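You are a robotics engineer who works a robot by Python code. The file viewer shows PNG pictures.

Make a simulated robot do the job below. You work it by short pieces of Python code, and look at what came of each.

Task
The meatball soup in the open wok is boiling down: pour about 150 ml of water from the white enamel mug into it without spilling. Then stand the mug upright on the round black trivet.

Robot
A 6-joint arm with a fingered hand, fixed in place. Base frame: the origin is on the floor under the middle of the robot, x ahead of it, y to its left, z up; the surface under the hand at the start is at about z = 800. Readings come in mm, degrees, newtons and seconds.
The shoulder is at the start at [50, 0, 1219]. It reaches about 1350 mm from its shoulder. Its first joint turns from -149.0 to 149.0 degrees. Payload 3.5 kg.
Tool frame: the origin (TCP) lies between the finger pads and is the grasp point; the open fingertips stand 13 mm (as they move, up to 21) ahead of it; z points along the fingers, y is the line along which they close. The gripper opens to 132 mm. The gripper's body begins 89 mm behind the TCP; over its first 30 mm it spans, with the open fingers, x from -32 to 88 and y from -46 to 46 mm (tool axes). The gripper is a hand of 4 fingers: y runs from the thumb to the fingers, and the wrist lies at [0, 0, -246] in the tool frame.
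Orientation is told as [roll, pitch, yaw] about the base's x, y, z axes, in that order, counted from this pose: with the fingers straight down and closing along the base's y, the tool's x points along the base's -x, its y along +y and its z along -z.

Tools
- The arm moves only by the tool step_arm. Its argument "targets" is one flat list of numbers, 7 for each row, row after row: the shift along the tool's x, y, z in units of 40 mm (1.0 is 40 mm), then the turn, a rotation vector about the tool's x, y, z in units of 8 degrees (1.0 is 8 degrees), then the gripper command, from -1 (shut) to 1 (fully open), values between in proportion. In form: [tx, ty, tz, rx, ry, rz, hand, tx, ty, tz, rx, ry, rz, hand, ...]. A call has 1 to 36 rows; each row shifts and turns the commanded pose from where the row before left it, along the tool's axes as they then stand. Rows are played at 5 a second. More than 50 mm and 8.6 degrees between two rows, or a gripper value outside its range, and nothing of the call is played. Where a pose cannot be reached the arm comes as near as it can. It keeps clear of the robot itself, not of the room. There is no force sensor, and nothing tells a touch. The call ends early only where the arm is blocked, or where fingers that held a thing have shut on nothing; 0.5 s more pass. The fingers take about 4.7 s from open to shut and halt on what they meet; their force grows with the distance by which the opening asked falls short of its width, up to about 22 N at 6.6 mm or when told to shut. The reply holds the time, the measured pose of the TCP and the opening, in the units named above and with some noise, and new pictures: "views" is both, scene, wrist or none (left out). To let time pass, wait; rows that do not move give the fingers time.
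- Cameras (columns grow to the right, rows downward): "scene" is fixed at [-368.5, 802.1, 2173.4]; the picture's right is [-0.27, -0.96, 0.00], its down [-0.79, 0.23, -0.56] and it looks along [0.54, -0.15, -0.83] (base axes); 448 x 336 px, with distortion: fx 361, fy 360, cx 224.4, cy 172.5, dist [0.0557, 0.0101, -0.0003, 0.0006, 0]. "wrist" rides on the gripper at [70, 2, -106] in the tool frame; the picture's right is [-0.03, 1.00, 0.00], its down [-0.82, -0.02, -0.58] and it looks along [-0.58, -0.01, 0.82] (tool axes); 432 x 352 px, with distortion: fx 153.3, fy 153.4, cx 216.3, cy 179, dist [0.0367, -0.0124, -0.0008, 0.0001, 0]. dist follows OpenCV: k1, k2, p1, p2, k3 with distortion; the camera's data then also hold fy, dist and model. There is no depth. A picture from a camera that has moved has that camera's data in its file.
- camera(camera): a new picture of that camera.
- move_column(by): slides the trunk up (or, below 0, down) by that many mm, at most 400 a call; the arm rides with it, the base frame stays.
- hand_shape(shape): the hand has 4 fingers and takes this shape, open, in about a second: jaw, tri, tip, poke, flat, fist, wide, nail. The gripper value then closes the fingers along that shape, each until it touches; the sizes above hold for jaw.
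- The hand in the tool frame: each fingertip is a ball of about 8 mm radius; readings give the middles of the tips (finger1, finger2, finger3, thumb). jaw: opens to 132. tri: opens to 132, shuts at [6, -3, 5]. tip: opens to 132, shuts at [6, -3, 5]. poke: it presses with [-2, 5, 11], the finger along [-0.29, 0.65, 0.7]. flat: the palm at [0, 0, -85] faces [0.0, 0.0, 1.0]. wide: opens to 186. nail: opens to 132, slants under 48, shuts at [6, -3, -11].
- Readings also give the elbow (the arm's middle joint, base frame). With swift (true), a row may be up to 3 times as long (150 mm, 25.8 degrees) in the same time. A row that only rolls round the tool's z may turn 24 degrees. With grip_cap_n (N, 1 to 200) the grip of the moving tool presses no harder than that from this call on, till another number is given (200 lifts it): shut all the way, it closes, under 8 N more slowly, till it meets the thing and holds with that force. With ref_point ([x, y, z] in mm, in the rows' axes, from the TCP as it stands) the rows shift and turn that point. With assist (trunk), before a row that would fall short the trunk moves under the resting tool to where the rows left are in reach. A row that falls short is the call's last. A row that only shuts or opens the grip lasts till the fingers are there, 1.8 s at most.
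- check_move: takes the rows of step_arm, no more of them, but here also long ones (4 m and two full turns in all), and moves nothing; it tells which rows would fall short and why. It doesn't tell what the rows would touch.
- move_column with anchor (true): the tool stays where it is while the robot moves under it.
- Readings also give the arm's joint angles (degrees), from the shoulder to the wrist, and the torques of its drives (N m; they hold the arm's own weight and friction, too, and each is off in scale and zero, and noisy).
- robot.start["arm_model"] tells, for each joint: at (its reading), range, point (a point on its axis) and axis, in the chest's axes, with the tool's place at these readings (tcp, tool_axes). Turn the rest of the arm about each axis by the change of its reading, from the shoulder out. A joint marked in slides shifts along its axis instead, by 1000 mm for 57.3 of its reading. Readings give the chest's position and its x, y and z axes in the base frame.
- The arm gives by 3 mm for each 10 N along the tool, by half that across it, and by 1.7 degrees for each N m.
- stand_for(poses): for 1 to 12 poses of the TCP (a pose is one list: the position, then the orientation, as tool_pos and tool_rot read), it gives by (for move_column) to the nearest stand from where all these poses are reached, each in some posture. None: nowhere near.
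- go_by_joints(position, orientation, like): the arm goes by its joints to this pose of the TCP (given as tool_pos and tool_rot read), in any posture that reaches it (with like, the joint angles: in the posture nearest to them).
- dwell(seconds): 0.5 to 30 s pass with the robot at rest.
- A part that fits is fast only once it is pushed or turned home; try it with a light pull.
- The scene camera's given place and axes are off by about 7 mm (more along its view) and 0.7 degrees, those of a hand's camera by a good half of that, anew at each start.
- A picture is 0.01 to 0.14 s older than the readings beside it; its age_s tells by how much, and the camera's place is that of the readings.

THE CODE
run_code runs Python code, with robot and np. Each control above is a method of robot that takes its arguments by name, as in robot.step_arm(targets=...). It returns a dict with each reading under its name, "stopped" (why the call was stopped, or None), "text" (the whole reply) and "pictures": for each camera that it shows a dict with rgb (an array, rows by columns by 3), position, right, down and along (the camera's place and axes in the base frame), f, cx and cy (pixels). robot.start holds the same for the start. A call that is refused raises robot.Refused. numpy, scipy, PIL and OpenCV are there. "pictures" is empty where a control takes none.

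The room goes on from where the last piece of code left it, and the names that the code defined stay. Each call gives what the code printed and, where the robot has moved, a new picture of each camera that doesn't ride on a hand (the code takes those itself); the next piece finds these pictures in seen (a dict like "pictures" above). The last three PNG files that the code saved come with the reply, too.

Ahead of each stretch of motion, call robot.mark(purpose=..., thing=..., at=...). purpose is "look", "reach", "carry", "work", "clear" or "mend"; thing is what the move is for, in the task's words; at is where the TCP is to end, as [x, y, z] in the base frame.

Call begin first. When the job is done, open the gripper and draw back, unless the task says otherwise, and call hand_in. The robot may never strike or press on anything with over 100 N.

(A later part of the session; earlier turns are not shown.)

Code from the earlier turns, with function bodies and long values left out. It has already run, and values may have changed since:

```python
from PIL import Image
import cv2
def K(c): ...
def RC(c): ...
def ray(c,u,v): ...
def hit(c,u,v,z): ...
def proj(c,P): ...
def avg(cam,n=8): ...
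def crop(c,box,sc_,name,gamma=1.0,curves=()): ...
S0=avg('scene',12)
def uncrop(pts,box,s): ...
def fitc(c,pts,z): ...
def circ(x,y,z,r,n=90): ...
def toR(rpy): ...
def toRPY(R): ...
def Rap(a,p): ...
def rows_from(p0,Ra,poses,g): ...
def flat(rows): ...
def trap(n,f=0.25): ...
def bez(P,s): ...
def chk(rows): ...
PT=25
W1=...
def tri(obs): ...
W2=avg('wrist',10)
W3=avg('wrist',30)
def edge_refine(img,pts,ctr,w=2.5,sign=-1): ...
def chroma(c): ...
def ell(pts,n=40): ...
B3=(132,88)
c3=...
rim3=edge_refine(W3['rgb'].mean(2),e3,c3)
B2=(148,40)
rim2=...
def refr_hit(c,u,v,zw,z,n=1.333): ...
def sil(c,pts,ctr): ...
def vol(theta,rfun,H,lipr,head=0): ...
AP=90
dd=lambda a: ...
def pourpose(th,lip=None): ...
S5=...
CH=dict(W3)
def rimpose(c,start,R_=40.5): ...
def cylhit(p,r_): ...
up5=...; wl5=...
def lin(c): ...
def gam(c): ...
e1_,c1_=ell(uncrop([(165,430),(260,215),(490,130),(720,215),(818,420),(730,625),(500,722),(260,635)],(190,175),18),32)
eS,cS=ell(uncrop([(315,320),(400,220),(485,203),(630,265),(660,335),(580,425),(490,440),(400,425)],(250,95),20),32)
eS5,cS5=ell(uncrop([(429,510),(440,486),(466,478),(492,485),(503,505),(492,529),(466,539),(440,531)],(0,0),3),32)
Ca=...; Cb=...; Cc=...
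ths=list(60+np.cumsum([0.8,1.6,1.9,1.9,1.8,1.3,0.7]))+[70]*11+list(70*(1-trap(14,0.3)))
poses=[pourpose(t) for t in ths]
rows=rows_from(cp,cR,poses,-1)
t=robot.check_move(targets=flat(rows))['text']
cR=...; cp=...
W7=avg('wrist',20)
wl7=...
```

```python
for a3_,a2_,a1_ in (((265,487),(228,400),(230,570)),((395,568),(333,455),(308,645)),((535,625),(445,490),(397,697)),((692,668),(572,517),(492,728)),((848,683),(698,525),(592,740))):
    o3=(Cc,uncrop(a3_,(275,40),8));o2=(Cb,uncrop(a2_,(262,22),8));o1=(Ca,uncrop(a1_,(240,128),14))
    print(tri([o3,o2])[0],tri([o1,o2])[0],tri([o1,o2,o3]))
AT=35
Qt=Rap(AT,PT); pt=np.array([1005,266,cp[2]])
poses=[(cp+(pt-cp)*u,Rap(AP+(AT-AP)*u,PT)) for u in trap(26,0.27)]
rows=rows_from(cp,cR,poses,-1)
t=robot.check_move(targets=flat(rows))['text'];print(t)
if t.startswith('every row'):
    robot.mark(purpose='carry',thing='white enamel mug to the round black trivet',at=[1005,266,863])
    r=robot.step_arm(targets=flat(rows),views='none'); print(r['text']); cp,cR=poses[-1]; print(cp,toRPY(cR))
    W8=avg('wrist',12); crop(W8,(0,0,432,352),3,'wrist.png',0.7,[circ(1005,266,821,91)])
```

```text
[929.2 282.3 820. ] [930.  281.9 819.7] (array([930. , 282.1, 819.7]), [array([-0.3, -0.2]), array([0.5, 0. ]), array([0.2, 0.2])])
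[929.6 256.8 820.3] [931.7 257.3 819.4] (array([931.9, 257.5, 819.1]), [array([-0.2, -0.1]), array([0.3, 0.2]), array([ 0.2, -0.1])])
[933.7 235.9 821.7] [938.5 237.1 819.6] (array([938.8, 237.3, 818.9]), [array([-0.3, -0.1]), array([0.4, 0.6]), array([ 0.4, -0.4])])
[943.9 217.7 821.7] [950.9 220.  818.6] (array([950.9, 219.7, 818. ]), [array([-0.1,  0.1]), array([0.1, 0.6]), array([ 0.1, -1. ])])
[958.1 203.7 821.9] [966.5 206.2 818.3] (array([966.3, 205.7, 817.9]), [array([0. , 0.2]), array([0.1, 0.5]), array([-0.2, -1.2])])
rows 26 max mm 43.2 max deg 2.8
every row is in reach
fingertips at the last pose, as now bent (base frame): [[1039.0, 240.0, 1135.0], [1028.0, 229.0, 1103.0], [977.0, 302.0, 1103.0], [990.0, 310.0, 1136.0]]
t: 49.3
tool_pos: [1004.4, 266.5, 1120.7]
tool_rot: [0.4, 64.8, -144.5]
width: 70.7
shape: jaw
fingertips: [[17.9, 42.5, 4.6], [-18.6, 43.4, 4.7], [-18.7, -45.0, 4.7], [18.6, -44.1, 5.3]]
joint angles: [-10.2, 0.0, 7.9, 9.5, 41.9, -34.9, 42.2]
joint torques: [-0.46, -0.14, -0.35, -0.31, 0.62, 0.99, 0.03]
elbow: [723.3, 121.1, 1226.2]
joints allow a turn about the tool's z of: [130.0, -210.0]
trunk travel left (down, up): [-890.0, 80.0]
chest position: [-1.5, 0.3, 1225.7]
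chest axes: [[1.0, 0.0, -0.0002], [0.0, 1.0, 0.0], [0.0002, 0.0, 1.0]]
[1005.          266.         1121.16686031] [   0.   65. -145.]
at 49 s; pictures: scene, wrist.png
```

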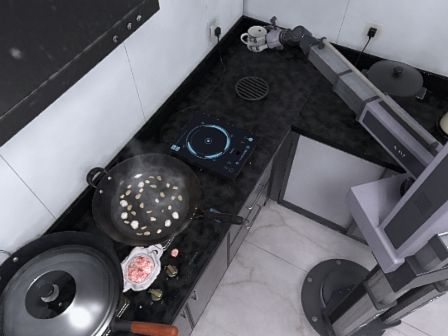

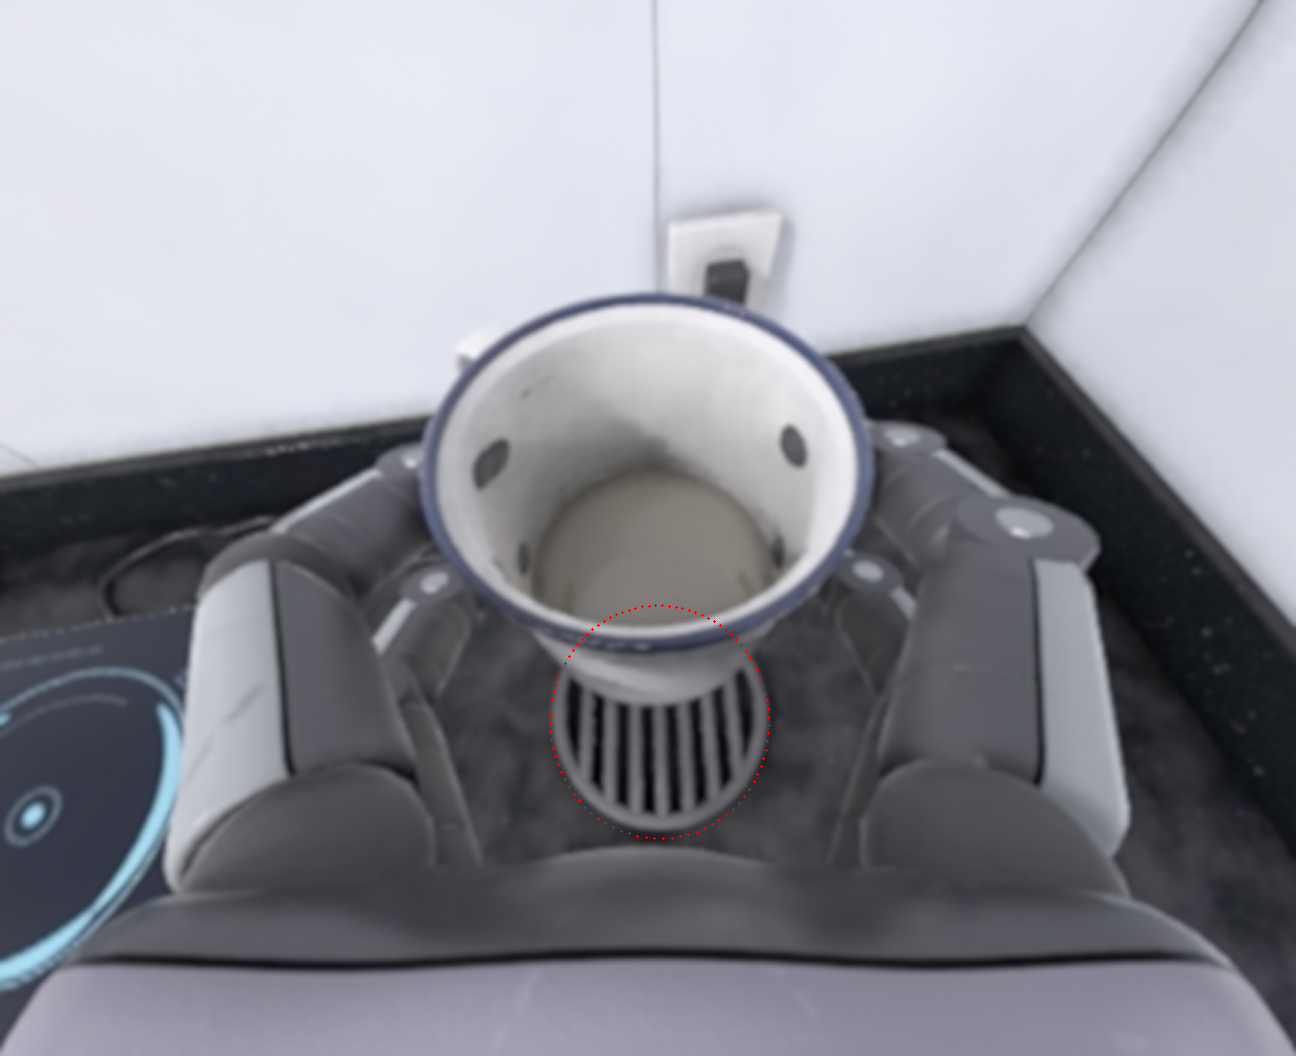

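```python
robot.mark(purpose='carry',thing='white enamel mug to the round black trivet',at=[1005,266,862])
r=robot.move_column(by=-259); print(r['text']); cp=cp+[0,0,-259]
W9=avg('wrist',12); crop(W9,(0,0,432,352),3,'wrist.png',0.7)
print(rimpose(W8,rim3)[:2],rimpose(W9,rim3)[:2])
S9=avg('scene',8); crop(S9,(225,55,300,110),14,'scene.png',0.7)
```

```text
t: 52.6
tool_pos: [1004.4, 265.0, 863.1]
tool_rot: [0.0, 65.1, -145.0]
width: 70.8
shape: jaw
fingertips: [[17.9, 42.5, 4.6], [-18.6, 43.4, 4.7], [-18.7, -45.0, 4.7], [18.6, -44.1, 5.3]]
joint angles: [-10.1, 0.0, 7.9, 9.5, 42.3, -34.7, 42.1]
joint torques: [-0.33, -0.13, -0.49, -0.12, 0.42, 0.6, 0.09]
elbow: [721.7, 121.1, 967.1]
trunk travel left (down, up): [-631.0, 339.0]
chest position: [0.8, 1.0, 965.9]
chest axes: [[1.0, 0.0, 0.0001], [0.0, 1.0, 0.0], [-0.0001, 0.0, 1.0]]
(array([-3.84,  0.17, 39.03, -1.33,  0.09]), np.float64(0.1)) (array([-3.630e+00,  1.700e-01,  3.913e+01, -1.060e+00,  1.000e-02]), np.float64(0.12))
at 53 s; pictures: scene, wrist.png, scene.png
```

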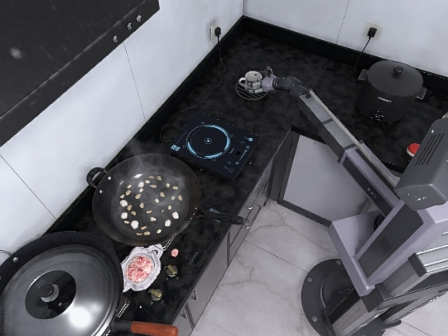

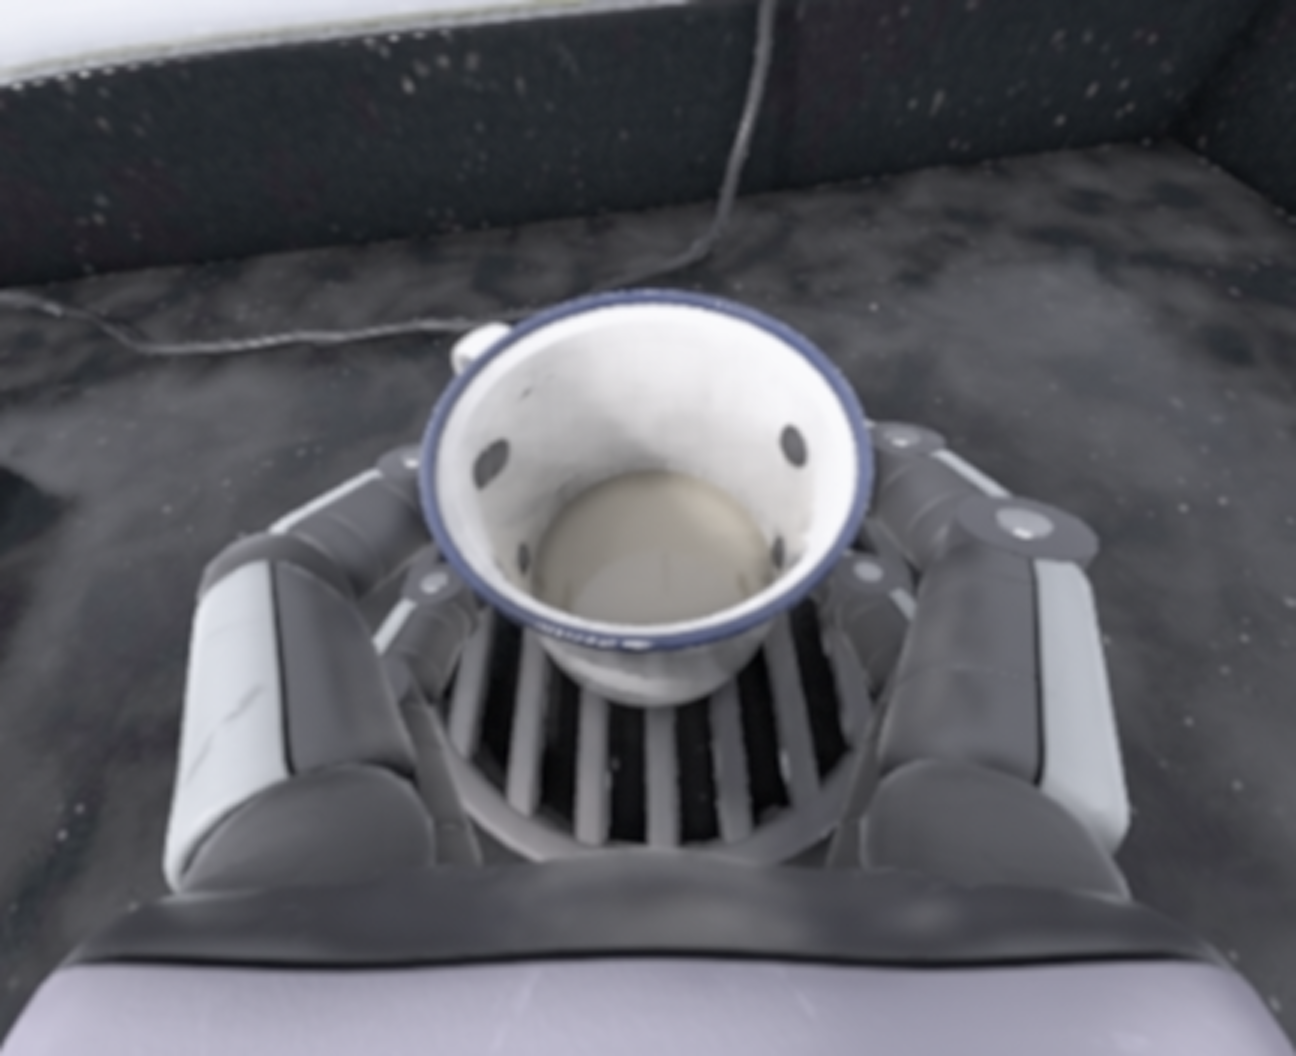

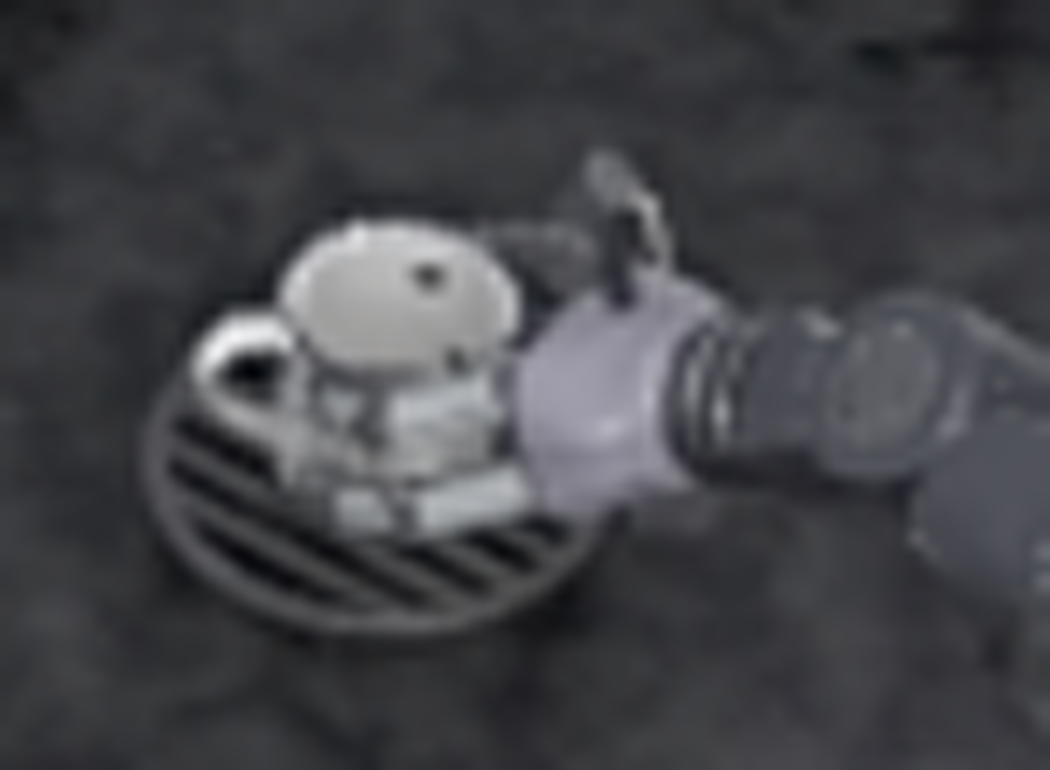

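```python
pb=cp-dd(AT)*160
poses=[(cp,cR)]+[(cp+(pb-cp)*u,cR) for u in trap(8,0.35)]
rows=rows_from(cp,cR,poses,1)
t=robot.check_move(targets=flat(rows))['text'];print(t)
if t.startswith('every row'):
    robot.mark(purpose='clear',thing='white enamel mug',at=[float(x) for x in pb])
    r=robot.step_arm(targets=flat(rows),views='none'); print(r['text']); cp,cR=poses[-1]
    W10=avg('wrist',8); crop(W10,(0,0,432,352),3,'wrist.png',0.7)
    S10=avg('scene',10); crop(S10,(0,0,448,336),3,'scene.png',0.7)
    d=np.clip(np.abs(S10['rgb']-S0['rgb'])*5,0,255).astype(np.uint8); Image.fromarray(cv2.resize(d,None,fx=3,fy=3)).save('diff.png')
```

```text
rows 9 max mm 28.9 max deg 0.0
every row is in reach
fingertips at the last pose, as now bent (base frame): [[908.0, 148.0, 876.0], [896.0, 137.0, 843.0], [845.0, 210.0, 843.0], [859.0, 218.0, 877.0]]
t: 56.2
tool_pos: [874.1, 173.3, 862.5]
tool_rot: [0.0, 65.0, -144.9]
width: 131.1
shape: jaw
fingertips: [[18.3, 73.8, 4.5], [-18.3, 75.1, 4.3], [-18.3, -73.8, 4.8], [19.5, -73.4, 5.7]]
joint angles: [-4.1, 0.0, 3.9, 5.5, 47.9, -39.1, 35.1]
joint torques: [-0.51, -0.09, 0.4, 0.48, 0.45, 0.62, 0.06]
elbow: [589.6, 38.8, 962.8]
joints allow a turn about the tool's z of: [130.0, -200.0]
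trunk travel left (down, up): [-631.0, 339.0]
chest position: [0.9, 1.0, 966.3]
chest axes: [[1.0, 0.0, 0.0], [0.0, 1.0, 0.0], [0.0, 0.0, 1.0]]
at 56 s; pictures: scene, wrist.png, scene.png, diff.png
```

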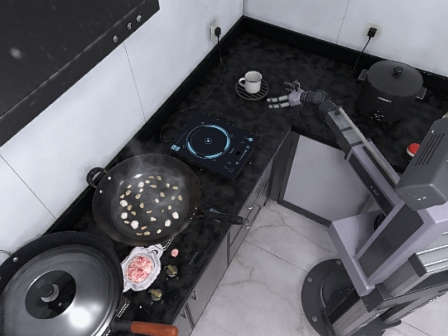

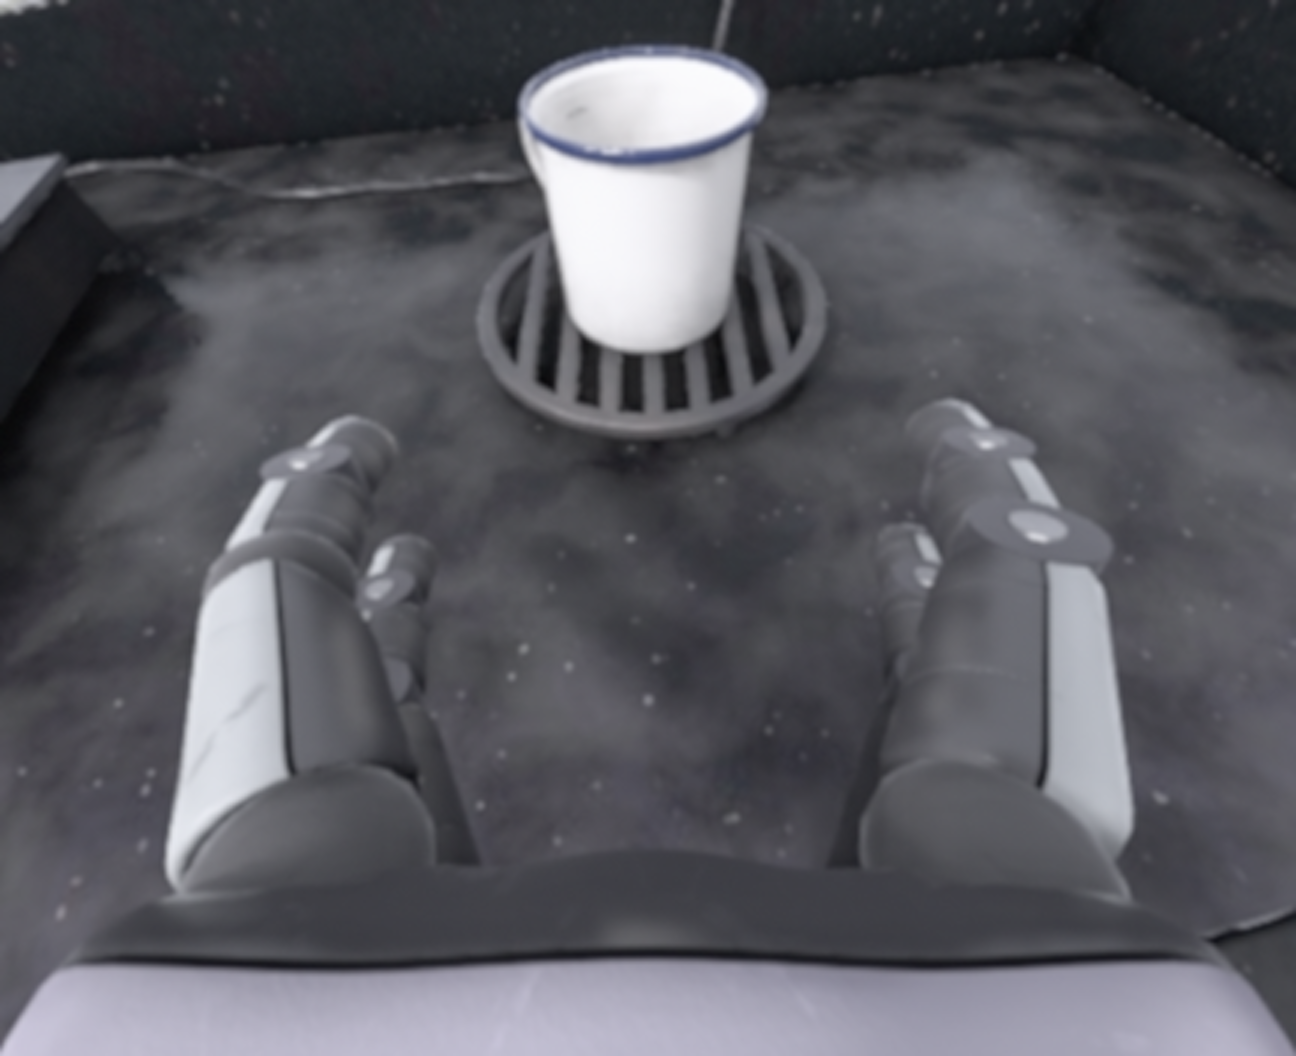

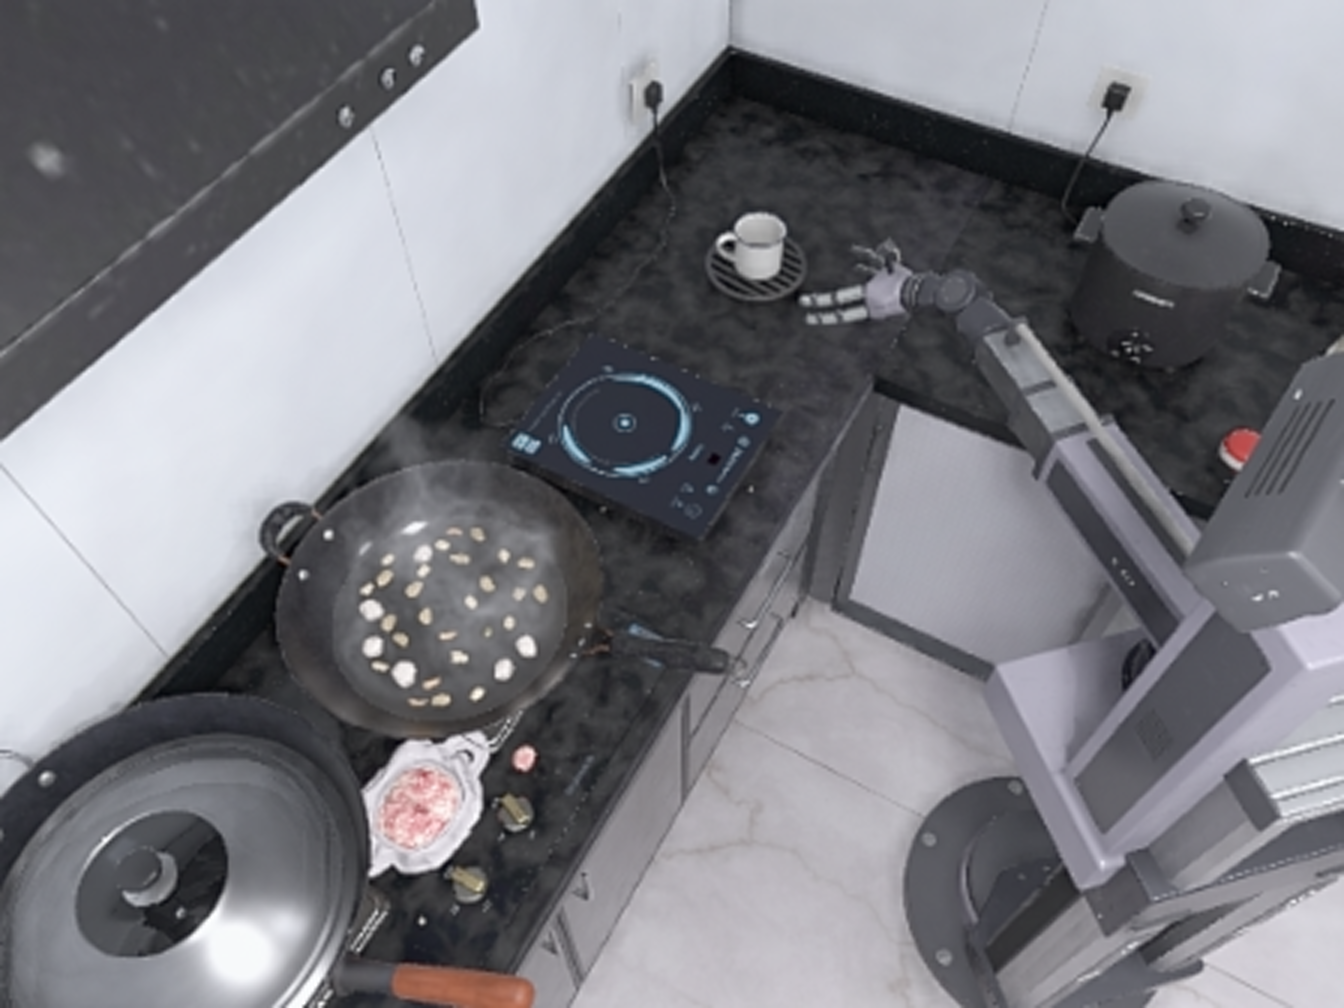

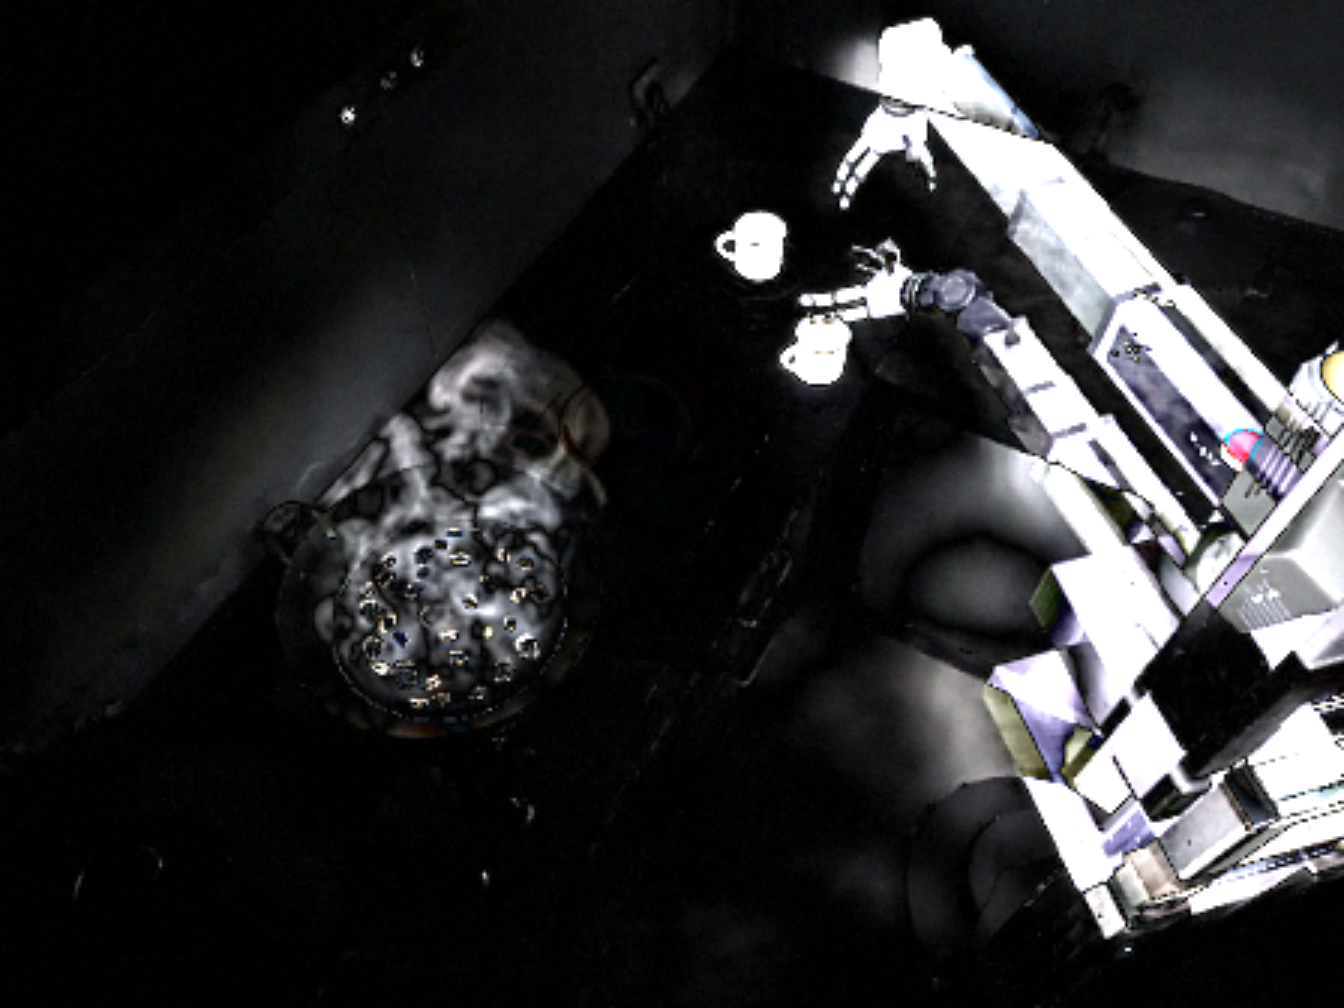

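Request:
hand_in()

```text
Handed in.
```

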